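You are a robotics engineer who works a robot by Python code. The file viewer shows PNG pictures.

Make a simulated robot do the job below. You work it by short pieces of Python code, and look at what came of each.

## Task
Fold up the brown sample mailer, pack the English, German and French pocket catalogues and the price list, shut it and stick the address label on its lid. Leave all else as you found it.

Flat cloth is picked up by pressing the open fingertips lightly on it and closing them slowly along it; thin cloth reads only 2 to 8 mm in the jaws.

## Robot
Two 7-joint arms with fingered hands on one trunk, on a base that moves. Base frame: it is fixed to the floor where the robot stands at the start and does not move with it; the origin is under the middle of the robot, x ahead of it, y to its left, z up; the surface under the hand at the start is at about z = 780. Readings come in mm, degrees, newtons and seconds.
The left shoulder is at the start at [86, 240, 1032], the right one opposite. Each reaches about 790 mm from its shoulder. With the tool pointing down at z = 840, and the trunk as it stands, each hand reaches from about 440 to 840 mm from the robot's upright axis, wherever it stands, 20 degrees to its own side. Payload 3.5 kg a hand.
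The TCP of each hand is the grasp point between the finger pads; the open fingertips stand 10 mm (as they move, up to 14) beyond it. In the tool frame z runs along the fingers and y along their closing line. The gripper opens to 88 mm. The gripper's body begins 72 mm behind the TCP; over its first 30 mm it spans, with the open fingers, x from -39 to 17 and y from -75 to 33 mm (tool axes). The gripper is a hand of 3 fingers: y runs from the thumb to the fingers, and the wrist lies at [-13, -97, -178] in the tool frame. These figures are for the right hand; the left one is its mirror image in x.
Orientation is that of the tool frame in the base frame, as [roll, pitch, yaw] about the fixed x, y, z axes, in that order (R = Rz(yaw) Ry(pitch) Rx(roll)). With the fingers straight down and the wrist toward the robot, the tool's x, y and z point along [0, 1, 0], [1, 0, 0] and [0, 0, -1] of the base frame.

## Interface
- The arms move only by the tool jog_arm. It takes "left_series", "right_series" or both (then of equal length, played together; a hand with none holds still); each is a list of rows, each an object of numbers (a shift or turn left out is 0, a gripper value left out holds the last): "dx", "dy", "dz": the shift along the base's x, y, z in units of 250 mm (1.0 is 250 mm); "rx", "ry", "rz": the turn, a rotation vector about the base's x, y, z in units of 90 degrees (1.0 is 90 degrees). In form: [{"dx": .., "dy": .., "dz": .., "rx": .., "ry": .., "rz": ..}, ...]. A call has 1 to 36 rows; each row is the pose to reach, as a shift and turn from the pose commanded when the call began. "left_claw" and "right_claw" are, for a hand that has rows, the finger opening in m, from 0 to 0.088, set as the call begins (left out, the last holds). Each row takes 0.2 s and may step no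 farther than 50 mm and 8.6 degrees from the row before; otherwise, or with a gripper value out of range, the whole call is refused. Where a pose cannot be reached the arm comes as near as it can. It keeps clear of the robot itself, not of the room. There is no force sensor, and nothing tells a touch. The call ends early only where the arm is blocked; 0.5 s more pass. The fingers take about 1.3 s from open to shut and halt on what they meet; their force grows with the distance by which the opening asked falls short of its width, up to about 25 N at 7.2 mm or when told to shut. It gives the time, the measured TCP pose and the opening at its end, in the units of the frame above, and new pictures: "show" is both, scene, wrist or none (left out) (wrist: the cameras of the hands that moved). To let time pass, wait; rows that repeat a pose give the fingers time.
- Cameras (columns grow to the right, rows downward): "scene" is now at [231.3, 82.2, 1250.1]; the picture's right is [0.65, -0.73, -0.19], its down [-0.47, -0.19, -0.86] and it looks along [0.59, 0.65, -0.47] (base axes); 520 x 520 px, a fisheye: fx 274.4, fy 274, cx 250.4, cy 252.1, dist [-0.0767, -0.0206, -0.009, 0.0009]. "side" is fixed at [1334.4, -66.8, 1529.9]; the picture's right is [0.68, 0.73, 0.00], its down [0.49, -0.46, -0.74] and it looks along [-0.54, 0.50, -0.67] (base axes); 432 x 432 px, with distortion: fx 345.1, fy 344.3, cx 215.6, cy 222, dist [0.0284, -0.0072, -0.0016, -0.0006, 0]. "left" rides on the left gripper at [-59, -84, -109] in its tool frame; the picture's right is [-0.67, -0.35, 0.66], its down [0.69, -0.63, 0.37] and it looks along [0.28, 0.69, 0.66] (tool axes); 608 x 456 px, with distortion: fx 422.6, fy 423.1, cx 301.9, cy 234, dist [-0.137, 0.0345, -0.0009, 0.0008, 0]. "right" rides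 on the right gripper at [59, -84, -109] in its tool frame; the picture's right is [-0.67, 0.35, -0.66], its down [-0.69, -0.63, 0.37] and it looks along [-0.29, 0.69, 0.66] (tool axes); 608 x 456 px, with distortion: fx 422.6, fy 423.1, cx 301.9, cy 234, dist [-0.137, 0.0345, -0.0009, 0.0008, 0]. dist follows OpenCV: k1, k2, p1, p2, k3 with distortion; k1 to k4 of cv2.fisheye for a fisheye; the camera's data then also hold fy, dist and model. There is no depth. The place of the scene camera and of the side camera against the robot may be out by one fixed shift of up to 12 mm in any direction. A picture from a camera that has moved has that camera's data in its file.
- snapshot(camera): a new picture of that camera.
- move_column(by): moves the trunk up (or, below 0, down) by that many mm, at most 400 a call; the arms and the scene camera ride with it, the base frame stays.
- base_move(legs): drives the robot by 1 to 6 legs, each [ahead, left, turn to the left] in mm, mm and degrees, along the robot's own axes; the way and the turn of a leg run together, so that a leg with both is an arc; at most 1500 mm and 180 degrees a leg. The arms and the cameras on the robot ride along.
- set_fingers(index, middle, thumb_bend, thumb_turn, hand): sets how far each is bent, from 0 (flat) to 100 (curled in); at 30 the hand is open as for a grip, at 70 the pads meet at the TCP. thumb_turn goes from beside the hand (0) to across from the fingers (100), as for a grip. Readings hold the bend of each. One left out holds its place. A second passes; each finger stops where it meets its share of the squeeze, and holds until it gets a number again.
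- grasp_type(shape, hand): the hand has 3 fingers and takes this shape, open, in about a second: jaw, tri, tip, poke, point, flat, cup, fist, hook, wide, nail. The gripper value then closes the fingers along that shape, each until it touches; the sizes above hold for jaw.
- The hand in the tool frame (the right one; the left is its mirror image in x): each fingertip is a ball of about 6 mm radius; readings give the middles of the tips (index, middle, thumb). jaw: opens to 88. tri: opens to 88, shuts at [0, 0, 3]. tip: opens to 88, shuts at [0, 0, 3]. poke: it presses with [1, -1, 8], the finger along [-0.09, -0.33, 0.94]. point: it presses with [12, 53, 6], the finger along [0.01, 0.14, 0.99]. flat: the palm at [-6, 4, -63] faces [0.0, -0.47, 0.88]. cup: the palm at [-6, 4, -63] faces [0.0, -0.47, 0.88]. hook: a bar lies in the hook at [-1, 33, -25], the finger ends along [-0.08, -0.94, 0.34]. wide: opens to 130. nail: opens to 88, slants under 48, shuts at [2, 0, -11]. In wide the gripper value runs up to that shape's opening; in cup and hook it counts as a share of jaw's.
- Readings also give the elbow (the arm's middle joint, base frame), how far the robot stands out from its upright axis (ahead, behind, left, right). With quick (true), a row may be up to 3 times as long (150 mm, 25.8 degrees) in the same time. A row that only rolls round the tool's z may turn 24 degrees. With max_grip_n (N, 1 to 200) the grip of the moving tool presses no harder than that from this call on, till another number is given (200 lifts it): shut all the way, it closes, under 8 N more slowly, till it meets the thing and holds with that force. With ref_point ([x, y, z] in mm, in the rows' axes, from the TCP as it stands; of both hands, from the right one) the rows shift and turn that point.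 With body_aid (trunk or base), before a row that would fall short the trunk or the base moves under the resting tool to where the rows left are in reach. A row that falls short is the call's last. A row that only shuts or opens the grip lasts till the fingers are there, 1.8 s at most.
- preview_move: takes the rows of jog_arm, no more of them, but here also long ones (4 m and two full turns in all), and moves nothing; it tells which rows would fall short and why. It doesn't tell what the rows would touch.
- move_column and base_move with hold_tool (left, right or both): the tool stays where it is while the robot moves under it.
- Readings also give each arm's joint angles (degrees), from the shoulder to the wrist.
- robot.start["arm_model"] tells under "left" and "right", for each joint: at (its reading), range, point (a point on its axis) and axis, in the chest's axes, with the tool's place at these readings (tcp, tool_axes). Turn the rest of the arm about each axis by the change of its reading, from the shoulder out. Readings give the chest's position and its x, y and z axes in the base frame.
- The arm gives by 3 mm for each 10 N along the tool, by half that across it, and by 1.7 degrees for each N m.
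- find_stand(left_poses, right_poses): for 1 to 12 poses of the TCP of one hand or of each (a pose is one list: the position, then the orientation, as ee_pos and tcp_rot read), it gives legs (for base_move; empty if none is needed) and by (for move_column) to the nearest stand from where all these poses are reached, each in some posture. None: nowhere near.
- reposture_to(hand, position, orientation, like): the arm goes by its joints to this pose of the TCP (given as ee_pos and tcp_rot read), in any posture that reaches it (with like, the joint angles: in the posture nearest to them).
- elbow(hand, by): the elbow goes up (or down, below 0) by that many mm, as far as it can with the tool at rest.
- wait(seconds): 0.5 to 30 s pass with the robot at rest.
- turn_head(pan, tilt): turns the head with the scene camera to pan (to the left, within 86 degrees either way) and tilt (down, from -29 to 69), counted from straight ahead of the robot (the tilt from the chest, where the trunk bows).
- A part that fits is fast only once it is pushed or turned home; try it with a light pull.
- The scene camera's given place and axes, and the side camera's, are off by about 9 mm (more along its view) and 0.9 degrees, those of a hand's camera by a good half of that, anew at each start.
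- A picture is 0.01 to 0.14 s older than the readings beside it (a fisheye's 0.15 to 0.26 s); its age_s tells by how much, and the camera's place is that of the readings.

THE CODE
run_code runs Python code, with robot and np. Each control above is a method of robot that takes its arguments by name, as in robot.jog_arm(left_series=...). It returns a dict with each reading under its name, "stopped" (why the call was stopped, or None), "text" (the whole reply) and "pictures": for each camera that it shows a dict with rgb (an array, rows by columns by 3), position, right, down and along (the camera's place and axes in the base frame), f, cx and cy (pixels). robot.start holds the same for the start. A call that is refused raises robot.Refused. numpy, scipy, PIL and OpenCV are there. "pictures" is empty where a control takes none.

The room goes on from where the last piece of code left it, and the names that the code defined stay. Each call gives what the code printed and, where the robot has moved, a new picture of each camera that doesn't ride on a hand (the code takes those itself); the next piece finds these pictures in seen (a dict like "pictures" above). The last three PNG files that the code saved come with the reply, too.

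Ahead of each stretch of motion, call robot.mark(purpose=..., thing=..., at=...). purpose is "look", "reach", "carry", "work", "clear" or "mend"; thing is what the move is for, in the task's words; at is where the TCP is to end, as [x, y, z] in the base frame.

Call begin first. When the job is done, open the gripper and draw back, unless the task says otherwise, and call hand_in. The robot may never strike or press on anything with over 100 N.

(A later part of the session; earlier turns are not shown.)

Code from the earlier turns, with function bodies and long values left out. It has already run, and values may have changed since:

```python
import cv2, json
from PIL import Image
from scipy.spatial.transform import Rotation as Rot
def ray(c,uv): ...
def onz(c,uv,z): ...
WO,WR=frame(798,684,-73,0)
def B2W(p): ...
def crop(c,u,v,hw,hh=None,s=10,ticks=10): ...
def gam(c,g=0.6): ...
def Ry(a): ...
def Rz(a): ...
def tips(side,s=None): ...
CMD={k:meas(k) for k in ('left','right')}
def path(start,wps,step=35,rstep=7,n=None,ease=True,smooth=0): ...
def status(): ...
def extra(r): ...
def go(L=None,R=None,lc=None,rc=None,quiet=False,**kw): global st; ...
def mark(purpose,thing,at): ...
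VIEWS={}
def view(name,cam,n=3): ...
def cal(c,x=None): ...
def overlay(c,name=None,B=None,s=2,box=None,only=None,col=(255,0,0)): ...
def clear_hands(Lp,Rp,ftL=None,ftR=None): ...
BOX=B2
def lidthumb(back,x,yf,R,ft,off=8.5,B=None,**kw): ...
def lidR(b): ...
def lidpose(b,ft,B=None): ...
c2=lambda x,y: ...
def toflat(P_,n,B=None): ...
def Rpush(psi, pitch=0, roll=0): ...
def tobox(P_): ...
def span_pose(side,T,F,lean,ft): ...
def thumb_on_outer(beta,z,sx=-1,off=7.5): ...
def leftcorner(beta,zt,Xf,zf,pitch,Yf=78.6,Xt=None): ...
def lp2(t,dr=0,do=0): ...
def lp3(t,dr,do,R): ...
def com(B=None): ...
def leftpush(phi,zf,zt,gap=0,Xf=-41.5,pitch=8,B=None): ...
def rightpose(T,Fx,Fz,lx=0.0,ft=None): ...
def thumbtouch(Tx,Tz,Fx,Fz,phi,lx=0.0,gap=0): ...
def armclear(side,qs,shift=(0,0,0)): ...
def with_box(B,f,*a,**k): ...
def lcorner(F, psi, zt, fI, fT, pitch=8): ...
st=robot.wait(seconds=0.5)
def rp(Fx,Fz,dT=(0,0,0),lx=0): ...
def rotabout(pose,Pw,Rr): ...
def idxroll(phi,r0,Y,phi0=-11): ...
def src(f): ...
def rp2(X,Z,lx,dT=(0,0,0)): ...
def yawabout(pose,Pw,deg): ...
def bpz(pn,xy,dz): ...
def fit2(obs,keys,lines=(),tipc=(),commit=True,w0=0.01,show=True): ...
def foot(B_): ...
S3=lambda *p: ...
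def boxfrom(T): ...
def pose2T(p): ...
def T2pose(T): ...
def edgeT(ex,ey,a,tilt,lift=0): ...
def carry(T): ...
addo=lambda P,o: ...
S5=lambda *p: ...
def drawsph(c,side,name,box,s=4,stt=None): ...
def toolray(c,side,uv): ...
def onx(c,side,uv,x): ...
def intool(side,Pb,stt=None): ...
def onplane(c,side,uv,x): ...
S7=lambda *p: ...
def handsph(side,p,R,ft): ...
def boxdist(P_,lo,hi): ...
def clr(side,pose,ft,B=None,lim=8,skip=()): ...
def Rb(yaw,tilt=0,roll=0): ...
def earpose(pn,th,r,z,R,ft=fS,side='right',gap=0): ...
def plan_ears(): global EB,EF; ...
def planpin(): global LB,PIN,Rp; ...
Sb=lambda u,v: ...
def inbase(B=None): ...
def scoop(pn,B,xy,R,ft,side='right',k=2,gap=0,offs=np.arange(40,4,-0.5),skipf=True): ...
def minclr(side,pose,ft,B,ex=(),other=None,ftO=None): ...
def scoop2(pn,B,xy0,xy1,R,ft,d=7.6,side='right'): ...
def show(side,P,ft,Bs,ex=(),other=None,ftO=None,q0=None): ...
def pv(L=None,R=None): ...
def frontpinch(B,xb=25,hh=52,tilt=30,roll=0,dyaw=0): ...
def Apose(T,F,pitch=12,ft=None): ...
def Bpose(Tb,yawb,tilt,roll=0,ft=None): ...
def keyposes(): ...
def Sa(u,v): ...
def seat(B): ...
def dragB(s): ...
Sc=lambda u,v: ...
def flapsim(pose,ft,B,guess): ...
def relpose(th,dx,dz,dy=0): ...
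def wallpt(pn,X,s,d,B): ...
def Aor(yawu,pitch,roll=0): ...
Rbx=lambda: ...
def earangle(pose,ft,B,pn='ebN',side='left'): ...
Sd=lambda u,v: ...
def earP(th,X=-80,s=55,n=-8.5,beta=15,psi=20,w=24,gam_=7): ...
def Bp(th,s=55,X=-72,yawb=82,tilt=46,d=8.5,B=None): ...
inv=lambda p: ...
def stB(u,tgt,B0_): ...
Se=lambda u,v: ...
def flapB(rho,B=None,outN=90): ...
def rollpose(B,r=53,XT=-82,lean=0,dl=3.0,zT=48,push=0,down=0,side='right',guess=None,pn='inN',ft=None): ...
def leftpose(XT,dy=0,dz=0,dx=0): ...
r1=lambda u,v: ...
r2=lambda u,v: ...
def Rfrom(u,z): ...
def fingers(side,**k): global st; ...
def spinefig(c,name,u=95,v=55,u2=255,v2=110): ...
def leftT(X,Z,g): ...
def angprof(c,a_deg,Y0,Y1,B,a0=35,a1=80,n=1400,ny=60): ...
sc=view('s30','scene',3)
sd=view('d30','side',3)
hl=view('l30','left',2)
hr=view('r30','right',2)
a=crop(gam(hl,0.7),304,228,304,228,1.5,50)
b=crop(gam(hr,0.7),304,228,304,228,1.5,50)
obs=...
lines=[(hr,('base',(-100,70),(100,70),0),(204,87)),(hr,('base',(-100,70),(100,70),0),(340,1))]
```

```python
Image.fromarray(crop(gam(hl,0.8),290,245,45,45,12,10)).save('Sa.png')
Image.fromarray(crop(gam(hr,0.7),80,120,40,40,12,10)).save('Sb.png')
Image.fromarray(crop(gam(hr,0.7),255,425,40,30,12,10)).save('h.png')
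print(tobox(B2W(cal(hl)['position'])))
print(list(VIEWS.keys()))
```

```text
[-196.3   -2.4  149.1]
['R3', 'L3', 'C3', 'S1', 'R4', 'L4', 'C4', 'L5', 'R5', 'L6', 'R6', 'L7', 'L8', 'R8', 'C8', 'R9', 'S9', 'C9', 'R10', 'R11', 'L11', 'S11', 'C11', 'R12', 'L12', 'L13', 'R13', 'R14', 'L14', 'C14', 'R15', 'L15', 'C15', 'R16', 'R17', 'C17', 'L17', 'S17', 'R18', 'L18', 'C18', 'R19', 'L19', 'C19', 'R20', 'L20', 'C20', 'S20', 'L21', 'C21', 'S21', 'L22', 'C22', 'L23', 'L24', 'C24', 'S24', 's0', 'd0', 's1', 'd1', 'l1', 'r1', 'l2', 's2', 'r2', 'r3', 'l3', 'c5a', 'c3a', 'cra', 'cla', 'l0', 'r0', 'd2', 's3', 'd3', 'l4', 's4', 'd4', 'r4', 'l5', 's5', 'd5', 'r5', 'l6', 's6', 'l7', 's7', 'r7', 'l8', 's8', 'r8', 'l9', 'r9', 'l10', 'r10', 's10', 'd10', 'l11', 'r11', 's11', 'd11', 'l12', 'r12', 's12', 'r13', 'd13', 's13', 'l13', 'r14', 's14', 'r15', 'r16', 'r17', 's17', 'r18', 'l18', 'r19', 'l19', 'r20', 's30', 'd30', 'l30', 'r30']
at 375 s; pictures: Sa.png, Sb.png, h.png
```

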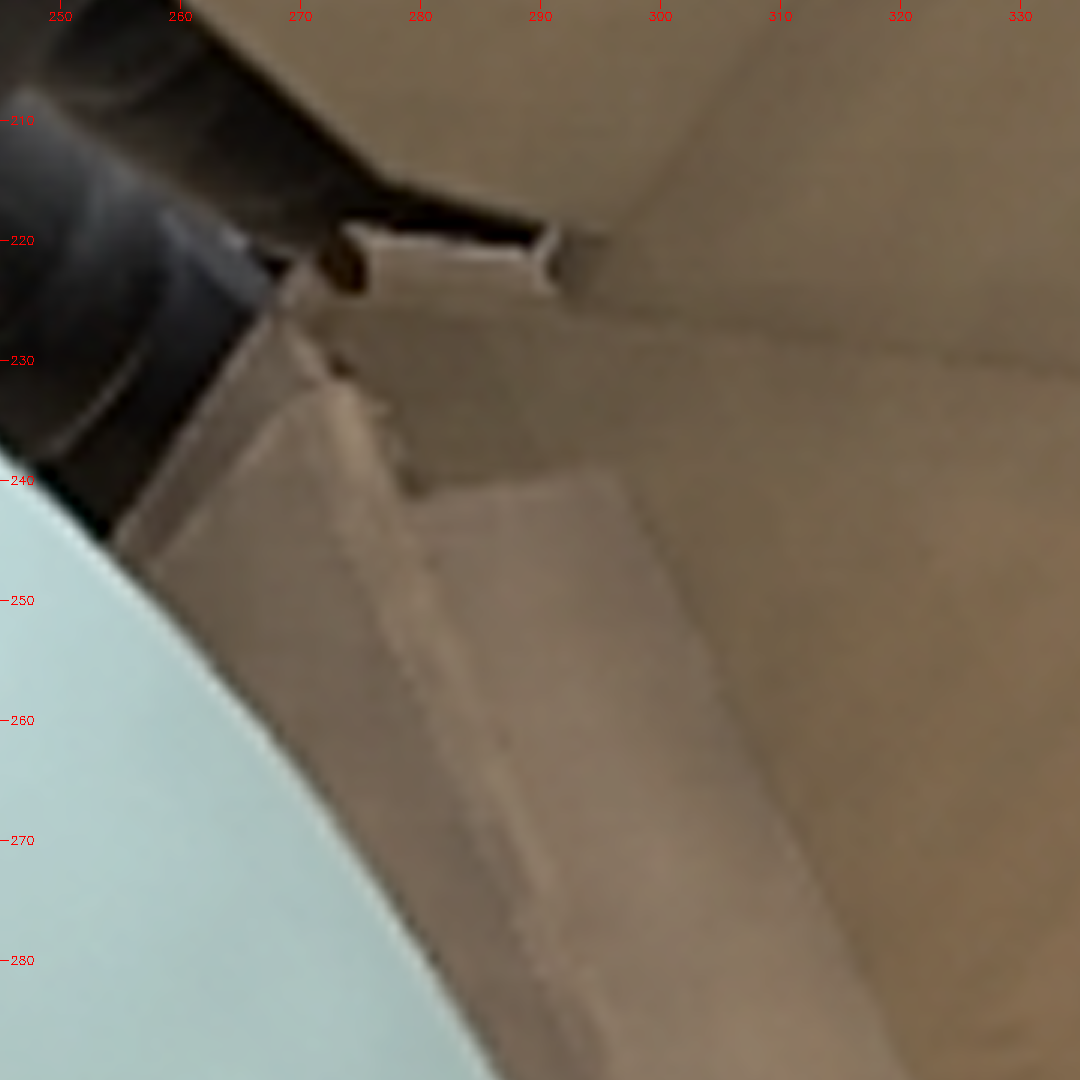

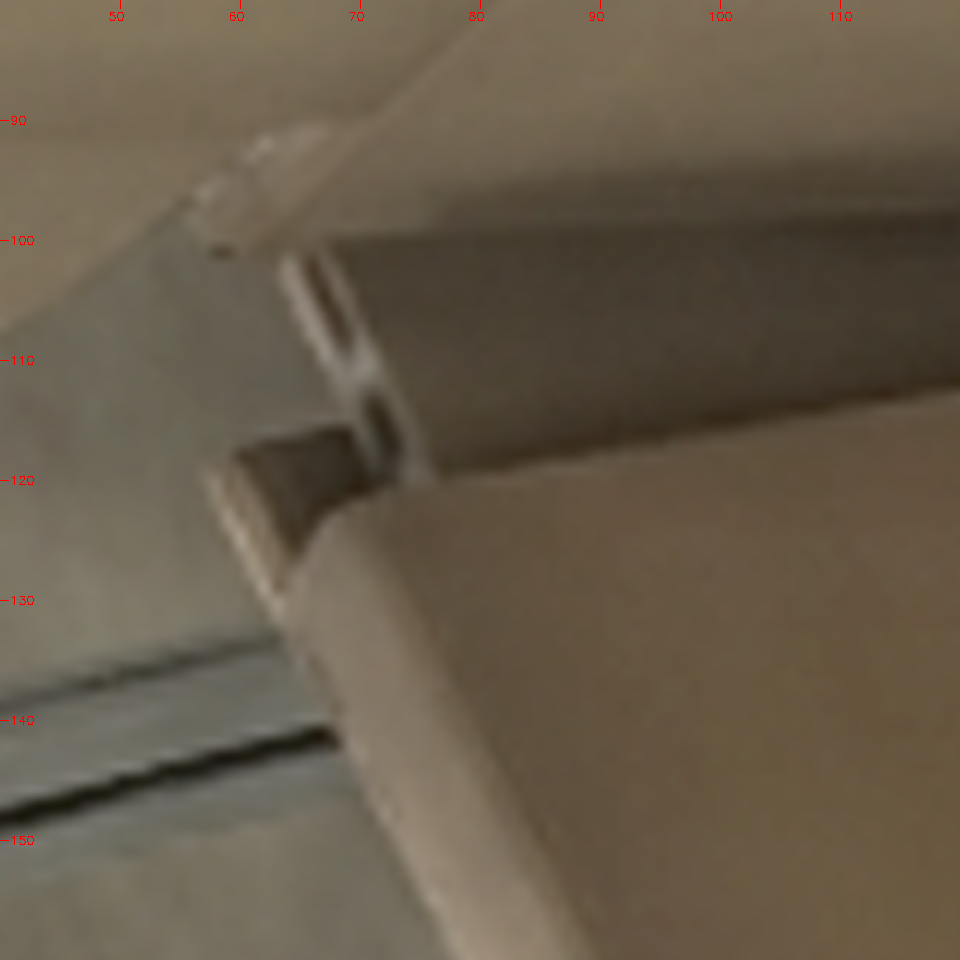

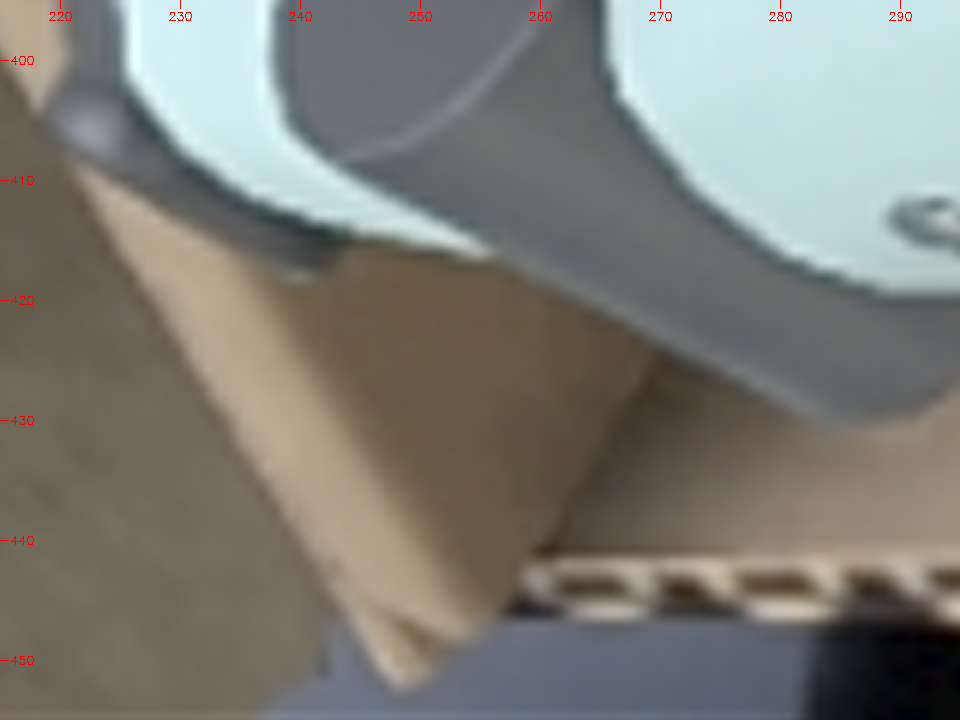

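```python
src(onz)
def onY(c,uv,Y):
    cc=cal(c); o=tobox(B2W(cc['position'])); p=tobox(B2W(onz(cc,uv,700))) if True else None
    d=p-o; return o+d*(Y-o[1])/d[1]
try:
    for uv in [(280.5,241.3),(284,241),(290,240),(295,239.2),(297,240.5),(272.5,233),(275,232.5)]:
        print(uv,onY(hl,uv,67.5).round(2))
    for uv in [(63.3,131),(65.5,126),(68,122.8),(72,121.2),(80,119.3),(120,112.5),(57.5,119),(59.5,117.7),(69,115.5)]:
        print(uv,onY(hr,uv,67.5).round(2),onY(hr,uv,72).round(2))
except Exception as e: print(e)
```

```text
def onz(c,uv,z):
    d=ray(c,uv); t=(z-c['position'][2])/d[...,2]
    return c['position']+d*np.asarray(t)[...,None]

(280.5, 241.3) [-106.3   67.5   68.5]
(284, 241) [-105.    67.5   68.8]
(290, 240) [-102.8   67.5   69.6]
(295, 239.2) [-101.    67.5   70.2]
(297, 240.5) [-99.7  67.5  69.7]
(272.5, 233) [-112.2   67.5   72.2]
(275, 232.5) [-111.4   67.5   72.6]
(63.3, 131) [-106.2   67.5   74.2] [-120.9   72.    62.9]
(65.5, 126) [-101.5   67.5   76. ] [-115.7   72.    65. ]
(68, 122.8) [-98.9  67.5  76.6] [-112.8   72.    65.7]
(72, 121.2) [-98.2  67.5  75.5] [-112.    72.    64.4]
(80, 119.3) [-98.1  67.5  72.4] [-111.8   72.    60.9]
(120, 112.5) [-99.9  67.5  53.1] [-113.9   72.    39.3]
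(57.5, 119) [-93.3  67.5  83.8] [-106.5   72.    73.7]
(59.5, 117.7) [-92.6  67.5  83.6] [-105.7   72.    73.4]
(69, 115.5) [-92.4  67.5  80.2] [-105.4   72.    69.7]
at 375 s; pictures: none, as the robot has not moved
```

```python
ims=[]
for n in ['l13','l18','l19','l30']:
    c=VIEWS[n]; ims.append(cv2.resize(np.asarray(gam(c,0.8)['rgb']),None,fx=1,fy=1)); print(n,c['st']['t'])
Image.fromarray(np.vstack([np.hstack(ims[:2]),np.hstack(ims[2:])])).save('h.png')
ims=[]
for n in ['r14','r15','r16','r17','r18','r19']:
    c=VIEWS[n]; ims.append(np.asarray(gam(c,0.7)['rgb'])); print(n,c['st']['t'])
Image.fromarray(np.vstack([np.hstack(ims[:2]),np.hstack(ims[2:4]),np.hstack(ims[4:])])).save('Sa.png')
```

```text
l13 356.8
l18 371.9
l19 373.2
l30 374.7
r14 365.2
r15 366.5
r16 368.0
r17 369.3
r18 371.9
r19 373.2
at 375 s; pictures: h.png, Sa.png
```

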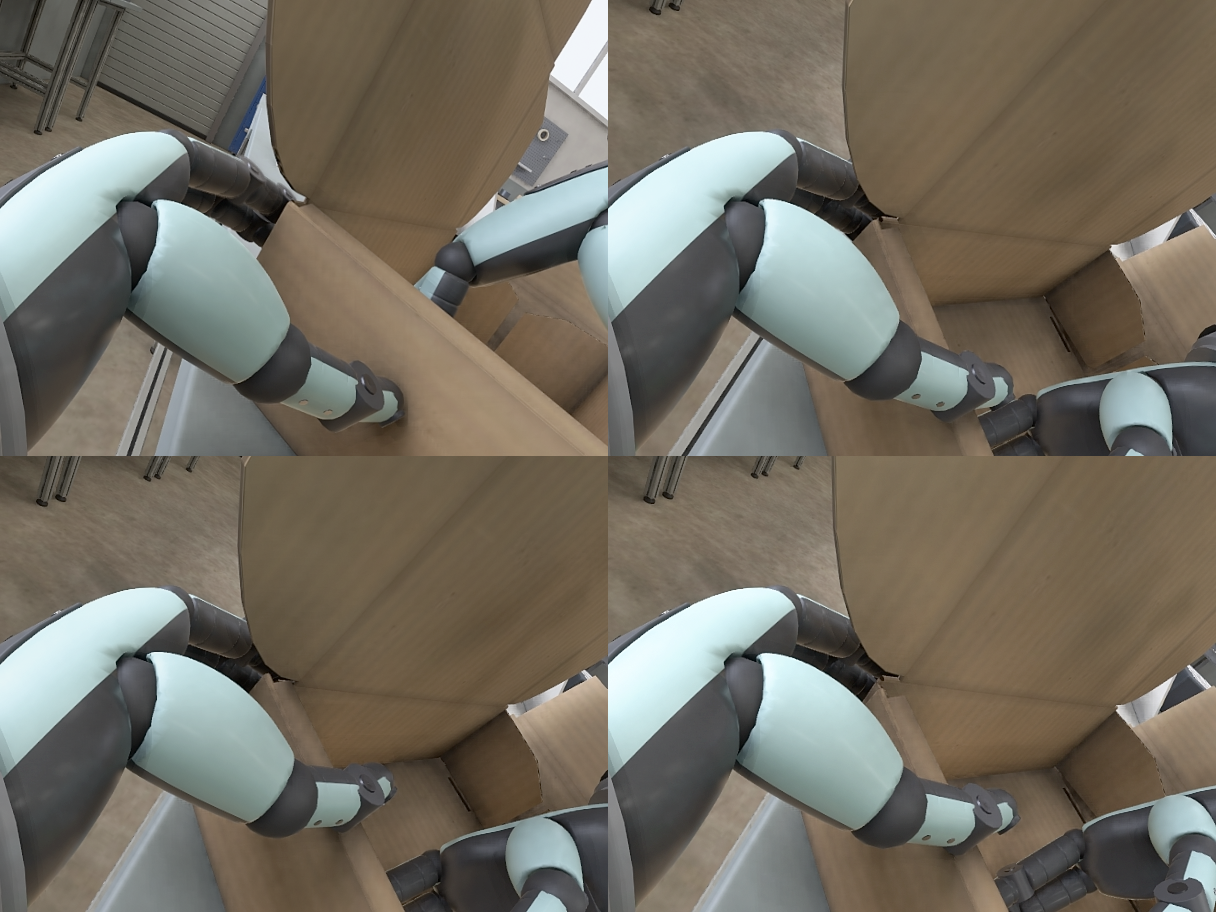

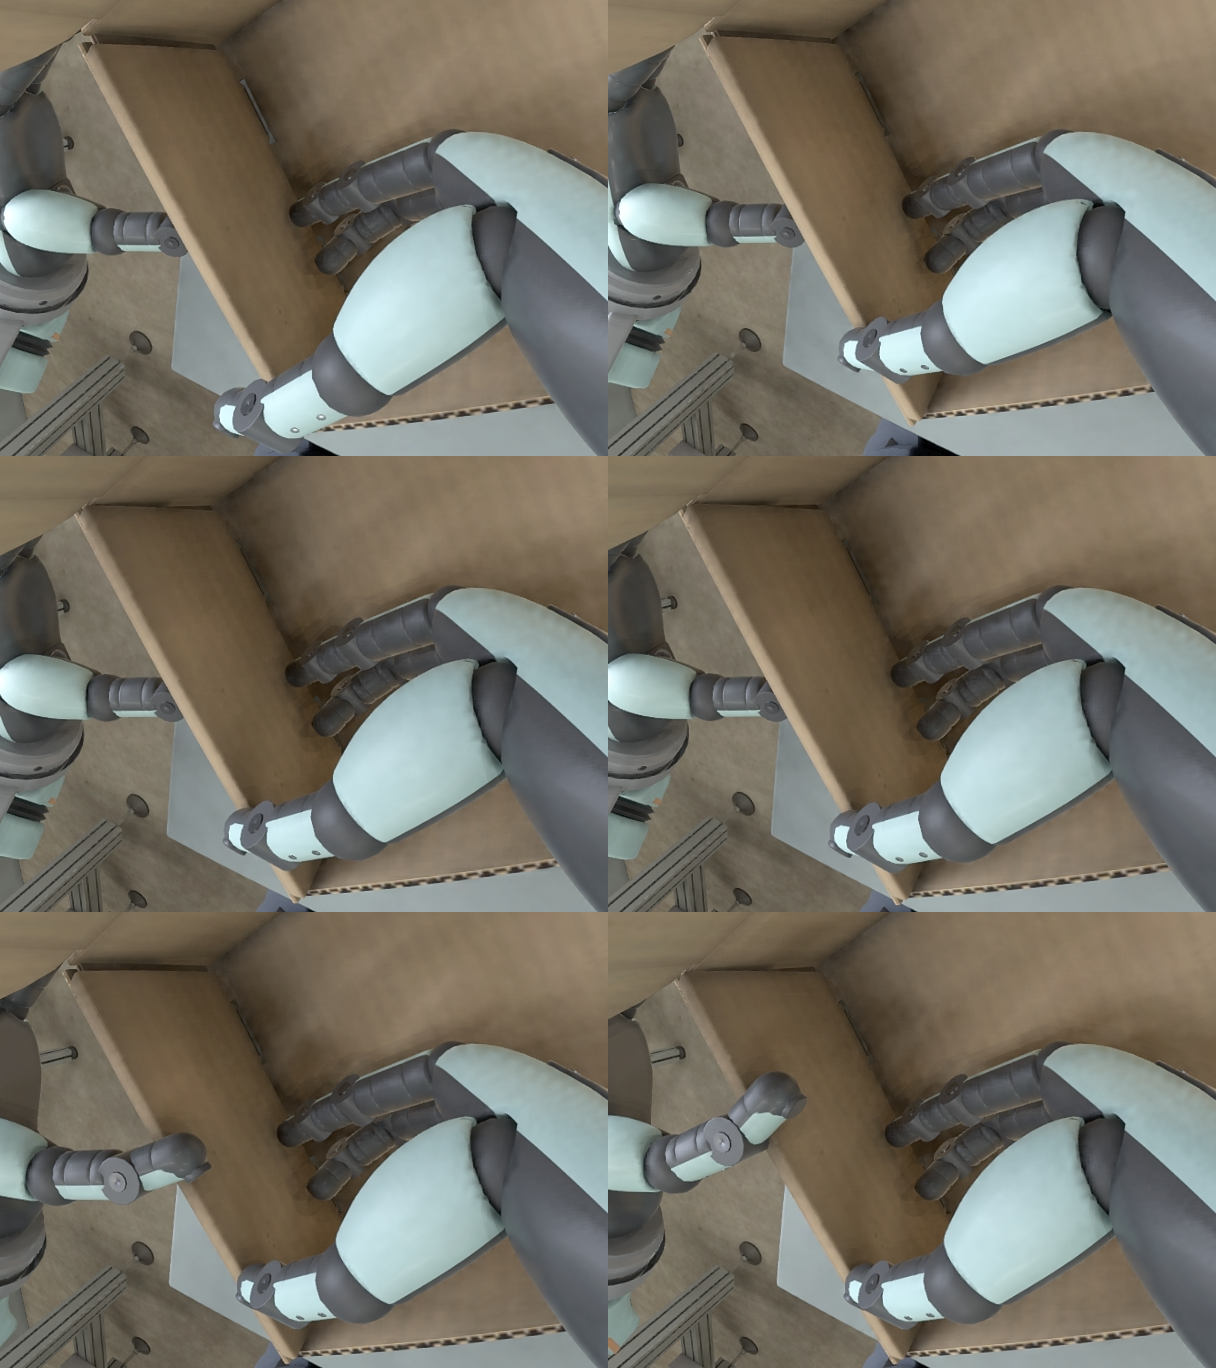

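```python
cs={'r14':(258,112),'r15':(262,108),'r16':(248,125),'r17':(246,115),'r18':(246,115),'r19':(245,115),'r30':(227,155)}
ims=[]
for n,(u,v) in cs.items():
    c=VIEWS[n]; im=crop(c,u,v,25,42,7,10).astype(float)
    im=np.clip((im-25)*2.6,0,255).astype(np.uint8); cv2.putText(im,n,(200,60),0,1,(255,255,255),2); ims.append(im)
ims.append(ims[0]*0)
Image.fromarray(np.vstack([np.hstack(ims[:4]),np.hstack(ims[4:])])).save('Sa.png')
ims=[]
for n,(u,v) in {'l18':(282,232),'l19':(280,235),'l30':(283,238)}.items():
    c=VIEWS[n]; im=crop(c,u,v,22,25,11,10).astype(float)
    im=np.clip((im-30)*2.0,0,255).astype(np.uint8); ims.append(im)
Image.fromarray(np.hstack(ims)).save('h.png')
```

```text
at 375 s; pictures: Sa.png, h.png
```

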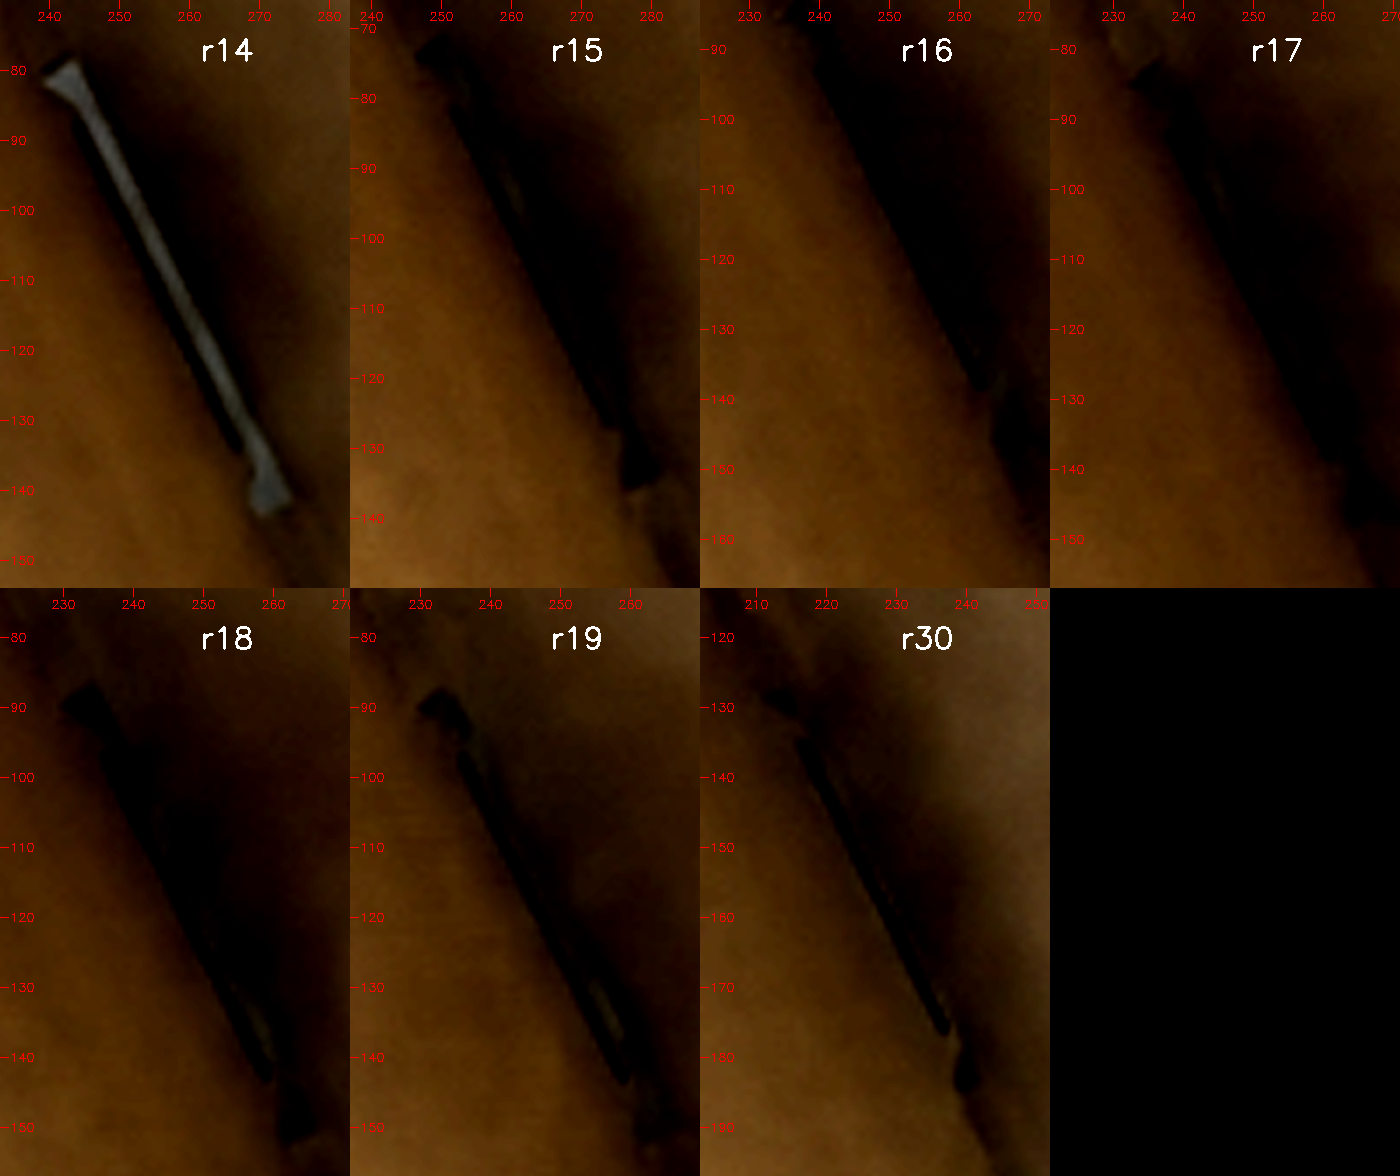

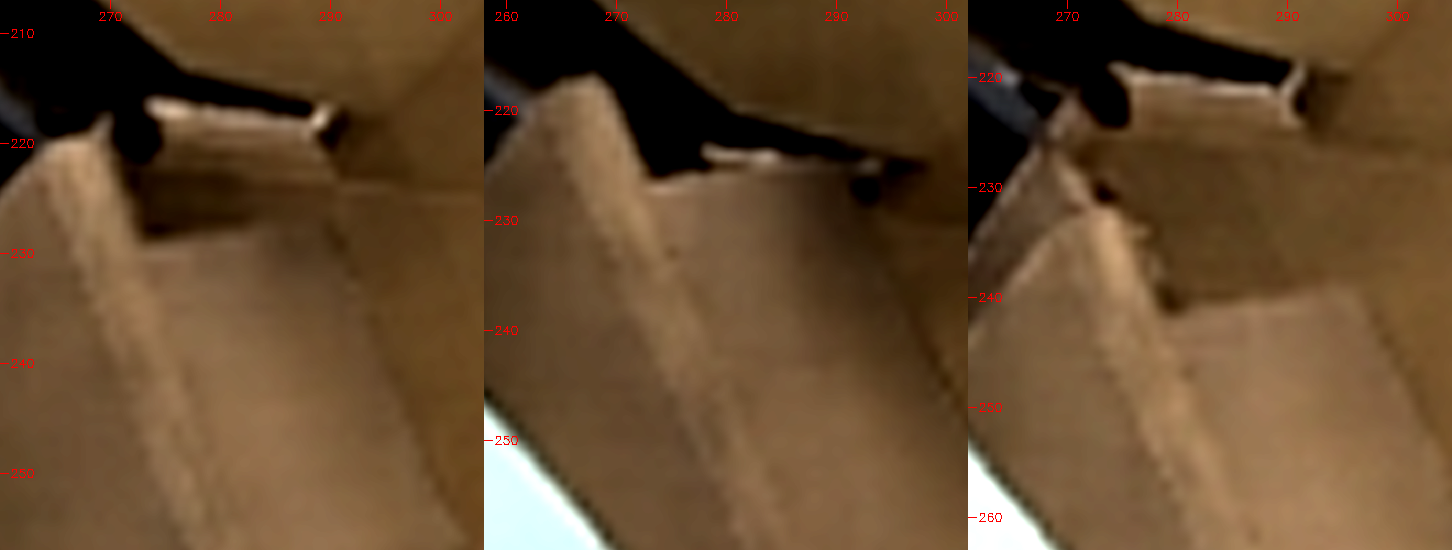

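```python
BOX.update(spN=72,inN=108)
R0=CMD['right']; ftR_=np.array(st['right_fingertips'])
print(tobox(R0[0]), (Rbx().T@R0[1]).round(2))
def tb(P,ft): return tobox(P[0]+np.asarray(ft)@P[1].T)
def RyB(d): return Rbx()@Ry(d)@Rbx().T
I0=R0[0]+R0[1]@ftR_[0]
P1=rotabout(R0,I0,RyB(-4.5)); P1=(P1[0]+Rbx()@[-26.5,0,0.5],P1[1])
print(tb(P1,ftR_).round(1))
for k in (30,35,40): 
    f=ftR_.copy(); f[2]=[-0.5,-k,2]; print(k,tb(P1,f)[2].round(1),clr('right',P1,f,lim=6))
Pp=path(R0,[P1],step=14); print(len(Pp),pv(None,Pp))
print(clear_hands([CMD['left']],[P1]))
```

```text
[-66.2 -19.5  52.9] [[-0.2  0.1 -1. ]
 [ 0.9  0.3 -0.2]
 [ 0.2 -0.9 -0.2]]
[[ -92.1   -3.7   12.9]
 [ -89.8  -19.5   17. ]
 [-104.   -30.3   86.3]]
30 [-103.5  -28.4   80.9] ['base:i_tip:5', 'outN:t_tip:5', 'spN:t_tip:0', 'inN:t_tip:1']
35 [-104.5  -29.8   85.6] ['base:i_tip:5', 'spN:t_tip:5', 'inN:i_tip:4']
40 [-105.5  -31.2   90.3] ['base:i_tip:5', 'inN:i_tip:4']
Traceback (most recent call last):
  File "code249", line 11, in <module>
    Pp=path(R0,[P1],step=14); print(len(Pp),pv(None,Pp))
                                            ~~^^^^^^^^^
  File "code174", line 2, in pv
    t=robot.preview_move(**mkargs(L,R))['text'].split('\n'); return ' | '.join(l for l in t if 'fingertips' not in l)[:260]
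                           ~~~~~~^^^^^
  File "code15", line 40, in mkargs
    if v: a[k+'_series']=rows(k,list(v)+[v[-1]]*(n-len(v)))
                         ~~~~^^^^^^^^^^^^^^^^^^^^^^^^^^^^^^
TypeError: 'list' object is not callable
at 375 s; pictures: none, as the robot has not moved
```

```python
def _rows(side,poses):
    p0,R0=CMD[side]; o=[]
    for p,R in poses:
        d=WR@(np.asarray(p)-p0)/250; rv=WR@Rot.from_matrix(R@R0.T).as_rotvec()/(np.pi/2)
        o.append(dict(zip(('dx','dy','dz','rx','ry','rz'),map(float,np.r_[d,rv]))))
    return o
def mkargs(L,R):
    n=max(len(L or []),len(R or [])); a={}
    for k,v in (('left',L),('right',R)):
        if v: a[k+'_series']=_rows(k,list(v)+[v[-1]]*(n-len(v)))
    return a
bad=[n for n in 'ori Aor Rfrom tipat path lerp ang rotabout yawabout addo wallpt go fingers pv prev mark shape repost status view cal proj onz tri crop gam top overlay fit2 panT com ftjaw clr minclr clear_hands show simq handsph bx tobox bp Rbx Rz Rx Ry mir snap toB W2B B2W meas tips ikv chestW pandist tabledist boxdist dens ray leg_to sim_leg T2B'.split() if not callable(globals().get(n))]
print('bad',bad)
Pp=path(R0,[P1],step=14); print(len(Pp),pv(None,Pp))
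print(clear_hands([CMD['left']],[P1]))
if not bad:
    mark('work','left inner wall of the mailer',P1[0])
    go(None,Pp,quiet=True)
    fingers('right',thumb_bend=62); status()
    print(tobox(tips('right')).round(1),tobox(tips('left')).round(1))
    hl=view('l31','left',1); hr=view('r31','right',1)
    def endcrop(c,u=283,v=238): return np.clip((crop(c,u,v,28,28,10,10).astype(float)-30)*2.0,0,255).astype(np.uint8)
    Image.fromarray(np.hstack([endcrop(VIEWS['l30']),endcrop(hl)])).save('Sa.png')
    Image.fromarray(crop(gam(hr,0.65),230,228,230,228,2.5,50)).save('h.png')
```

```text
bad []
4 every row is in reach
[38.]
  >> right joints allow a turn about the tool's z of: [40.0, -110.0]
left tcp [-86.6 102.  842.6] off [ 0.9 -1.8  4.1] ang 0.6 w 51.3 q [ 55.  69. -84. 118. 127.  51.  12.] elbow [-361.  430. 1036.]
    tips [[-55.0, 114.6, 841.1], [-58.3, 116.7, 827.2], [-108.8, 84.0, 856.7]] tool [[-5.7, 33.3, 3.9], [8.7, 34.1, 3.5], [-9.4, -30.4, 2.3]] [45.0, 45.0, 49.0, 94.0]
right tcp [-146.6   59.3  839.8] off [-1.6 -0.5  4.2] ang 0.4 w 39.7 q [  68.   13.  -46.   64.  120. -102.  115.] elbow [-251. -275.  967.]
    tips [[-133.9, 65.9, 807.4], [-142.6, 55.0, 803.6], [-154.4, 62.9, 857.2]] tool [[4.8, 35.0, 2.4], [-9.6, 35.3, 3.1], [2.3, -18.9, 3.9]] [43.0, 43.0, 64.0, 99.0]
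[[ -93.2   -7.2   25. ]
 [ -90.7  -20.9   21.2]
 [-104.3  -24.7   74.8]] [[-78.8  84.4  58.7]
 [-82.6  83.3  44.8]
 [-90.6  23.7  74.3]]
at 377 s; pictures: scene, side, Sa.png, h.png
```

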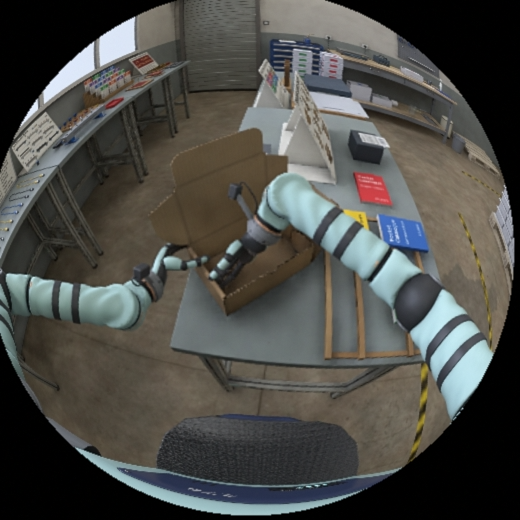

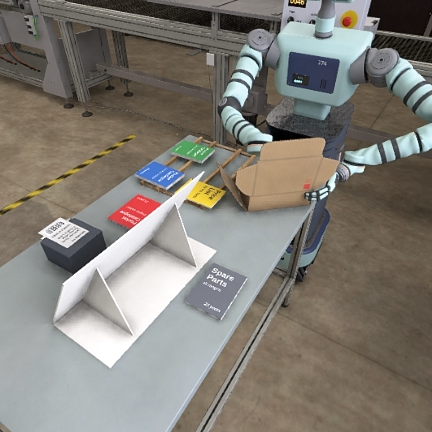

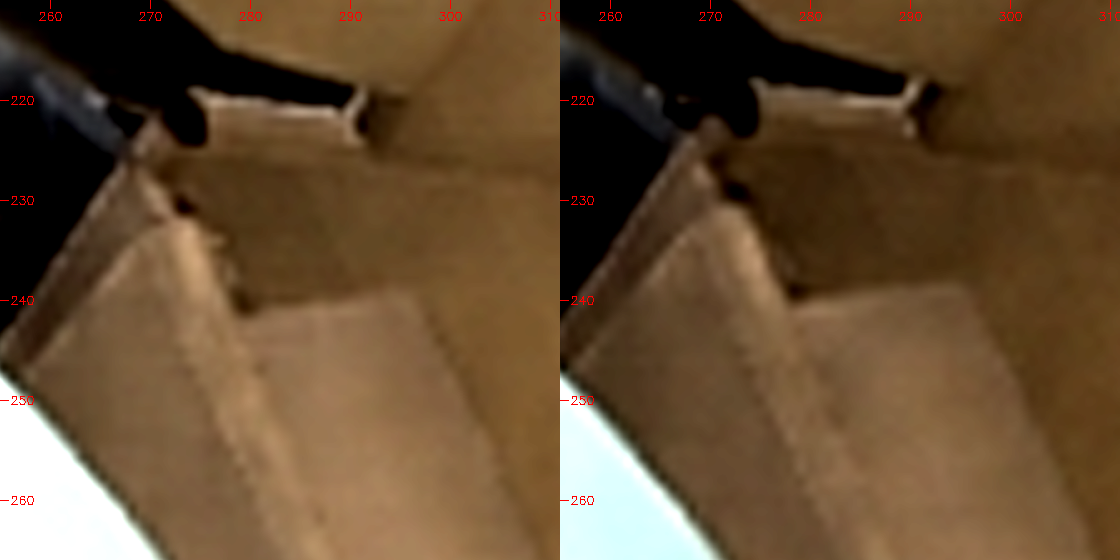

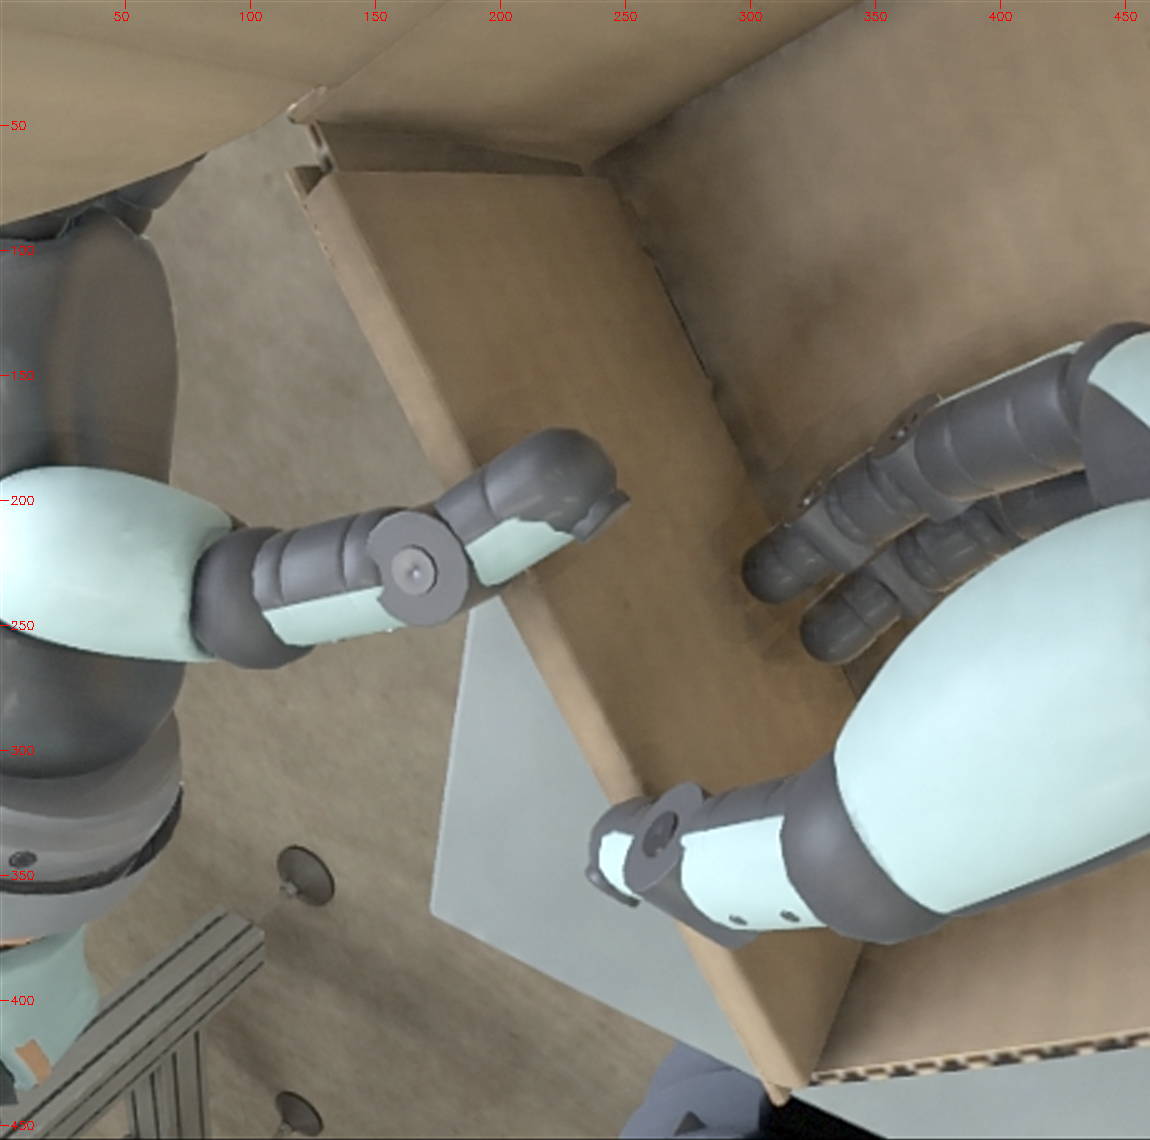

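```python
hr2=view('r31b','right',4)
def enh(c,u,v,hw,hh,s,lo=10,g=3.2):
    im=crop(c,u,v,hw,hh,s,10).astype(float); return np.clip((im-lo)*g,0,255).astype(np.uint8)
Image.fromarray(np.hstack([enh(VIEWS['r30'],224,150,28,52,11),enh(hr2,268,117,28,52,11)])).save('Sa.png')
print(tobox(B2W(cal(hr2)['position'])))
```

```text
[-21.   26.6 179.2]
at 377 s; pictures: Sa.png
```

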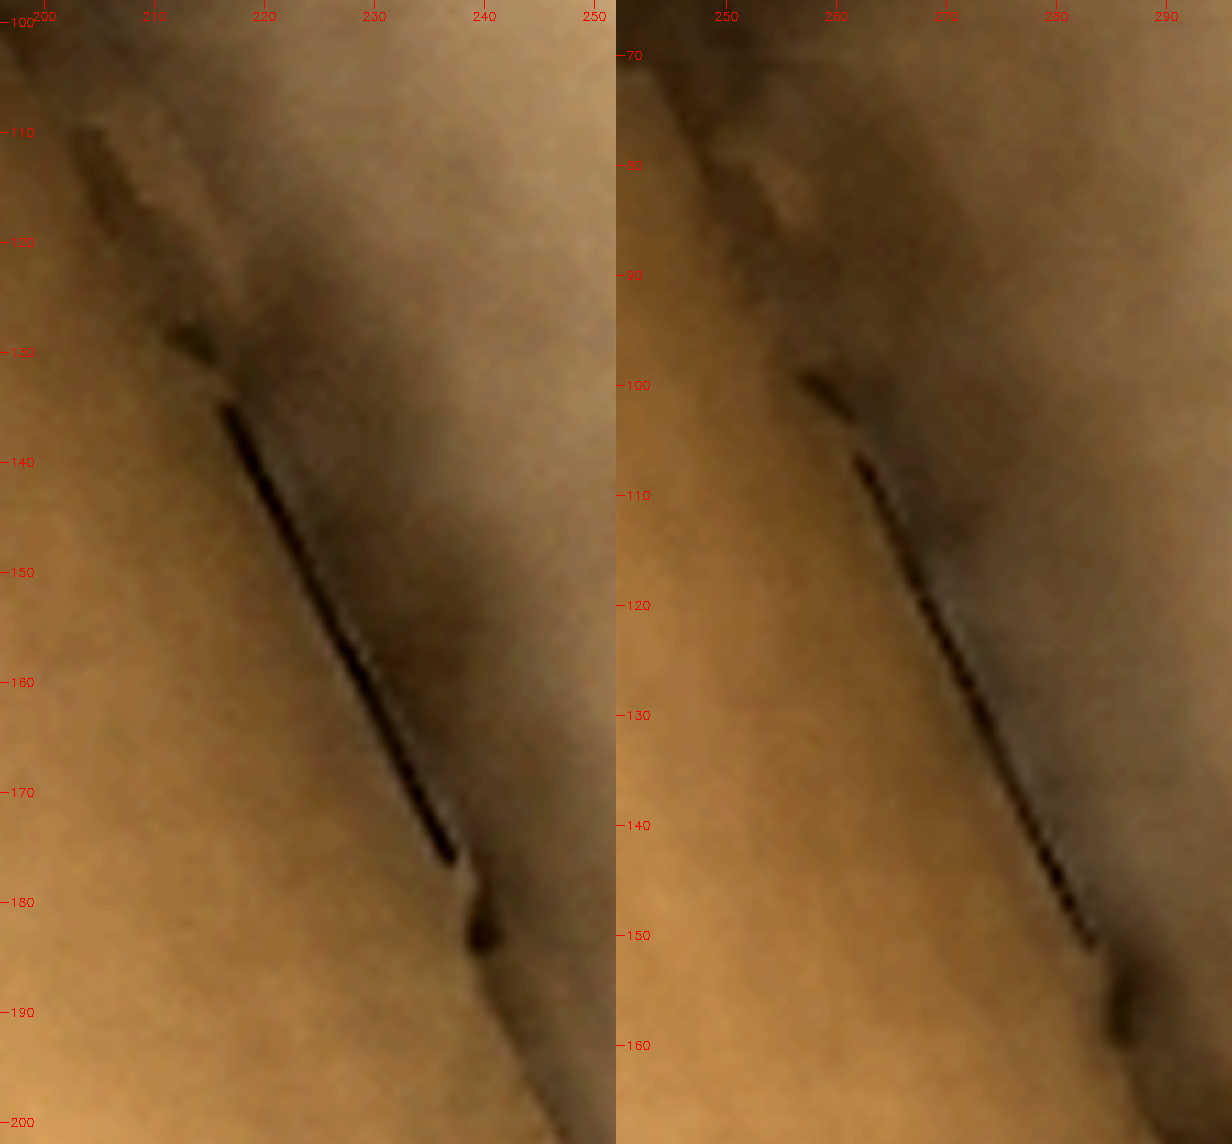

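```python
def onX(c,uv,X):
    cc=cal(c); o=tobox(B2W(cc['position'])); d=tobox(B2W(cc['position']+100*ray(cc,np.array(uv,float))))-o; return o+d*(X-o[0])/d[0]
Image.fromarray(enh(hr2,128,62,30,32,16,20,1.9)).save('Sa.png')
Image.fromarray(enh(hr2,315,428,34,26,16,10,1.3)).save('Sb.png')
c=VIEWS['r30']
for nm,uv,X in [('ear outer',(63.3,101.5),-108.35),('ear outer',(67.5,111),-108.35),('ear outer',(71,119),-108.35),('ear inner',(67.5,100.5),-105.65),('ear inner',(75.5,119),-105.65),('wall inner',(60,118),-108.35),('wall inner',(64.5,126.5),-108.35),('wall outer',(57.3,119),-111.05),('wall outer',(63,131),-111.05),('inner top',(72,121.2),-101.85),('inner bottom',(197,101),-101.85),('tab',(216.5,134.5),-101.85),('tab',(237.2,176.5),-101.85)]:
    print(nm,onX(c,uv,X).round(1))
```

```text
ear outer [-108.4   78.3   66.7]
ear outer [-108.4   74.7   67. ]
ear outer [-108.4   71.6   67.3]
ear inner [-105.6   77.3   67.1]
ear inner [-105.7   70.4   67.7]
wall inner [-108.4   72.8   71.2]
wall inner [-108.4   69.6   71.2]
wall outer [-111.    73.6   70.3]
wall outer [-111.    69.    70.6]
inner top [-101.8   68.7   72.6]
inner bottom [-101.8   66.3    4.5]
tab [-101.8   48.9    2.5]
tab [-101.8   27.2    2.8]
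at 377 s; pictures: Sa.png, Sb.png
```

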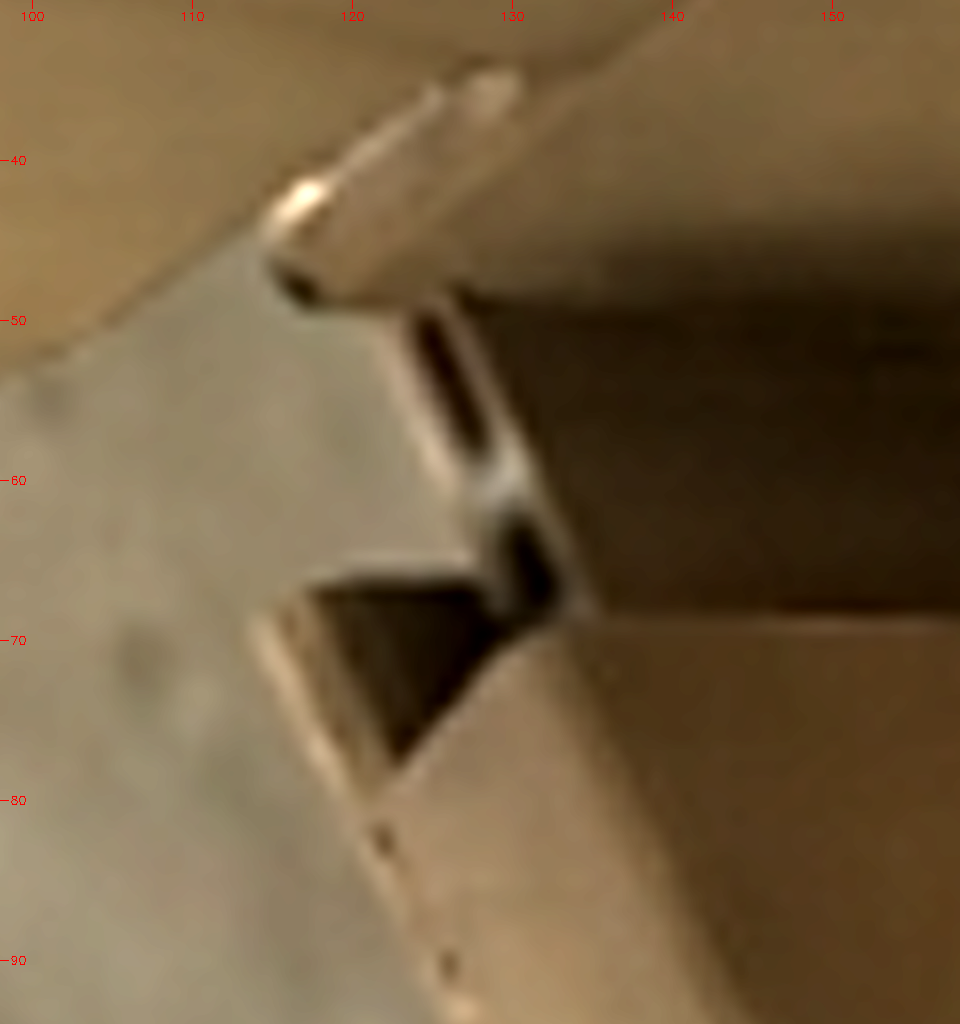

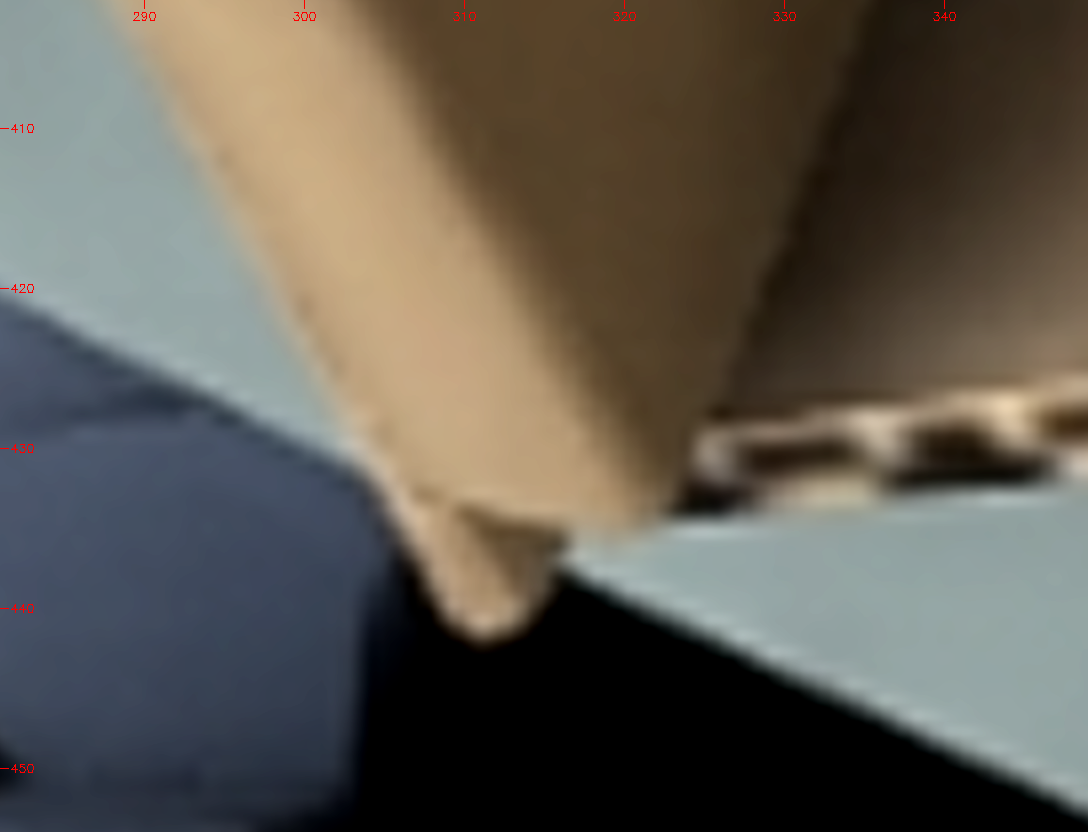

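```python
P1=CMD['right']; ftn=np.array(st['right_fingertips'])
Tc=P1[0]+P1[1]@ftn[2]
P2=rotabout(P1,Tc,RyB(4.5)); P2=(P2[0]+Rbx()@[-6,0,-2],P2[1])
print(tb(P1,ftn).round(1),tb(P2,ftn).round(1),clr('right',P2,ftn,lim=6))
mark('work','left inner wall of the mailer',P2[0])
go(None,path(P1,[P2],n=5,ease=False))
print(tobox(tips('right')).round(1),tobox(tips('left')).round(1))
hl=view('l32','left',1); hr=view('r32','right',1)
Image.fromarray(np.hstack([endcrop(VIEWS['l31']),endcrop(hl)])).save('Sa.png')
Image.fromarray(crop(gam(hr,0.6),230,228,230,228,2.5,50)).save('h.png')
```

```text
[[ -92.4   -5.9   20.7]
 [ -89.8  -19.5   17. ]
 [-103.8  -23.1   70.6]] [[-102.3   -5.9   18. ]
 [-100.1  -19.5   14.1]
 [-109.8  -23.1   68.6]] ['base:m4:3', 'efN:t_tip:-2', 'outN:t_tip:-6', 'spN:t_tip:-5', 'inN:i_tip:-6']
  >> right joints allow a turn about the tool's z of: [30.0, -110.0]
left tcp [-87.9 100.7 842.5] off [-0.4 -3.   4. ] ang 0.4 w 54.5 q [ 55.  69. -84. 119. 127.  51.  12.] elbow [-363.  427. 1038.]
    tips [[-56.3, 113.2, 841.1], [-60.8, 115.3, 827.5], [-112.9, 81.7, 855.3]] tool [[-5.7, 33.3, 3.9], [8.7, 33.0, 2.8], [-7.6, -33.0, 2.4]] [45.0, 45.0, 47.0, 95.0]
right tcp [-148.6   62.9  835.5] off [ 1.2 -2.6  2.5] ang 0.3 w 41.3 q [  66.   12.  -45.   61.  122. -101.  112.] elbow [-252. -275.  958.]
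    tips [[-137.7, 71.0, 802.8], [-146.6, 60.4, 798.9], [-157.3, 61.7, 853.4]] tool [[4.8, 35.0, 2.4], [-9.6, 35.3, 3.1], [-1.7, -19.7, 2.8]] [43.0, 43.0, 60.0, 100.0]
[[ -99.5   -6.7   20.4]
 [ -97.4  -20.4   16.5]
 [-105.3  -27.6   71. ]] [[-78.6  82.5  58.7]
 [-83.1  80.5  45.1]
 [-91.5  19.   72.9]]
at 379 s; pictures: scene, side, Sa.png, h.png
```

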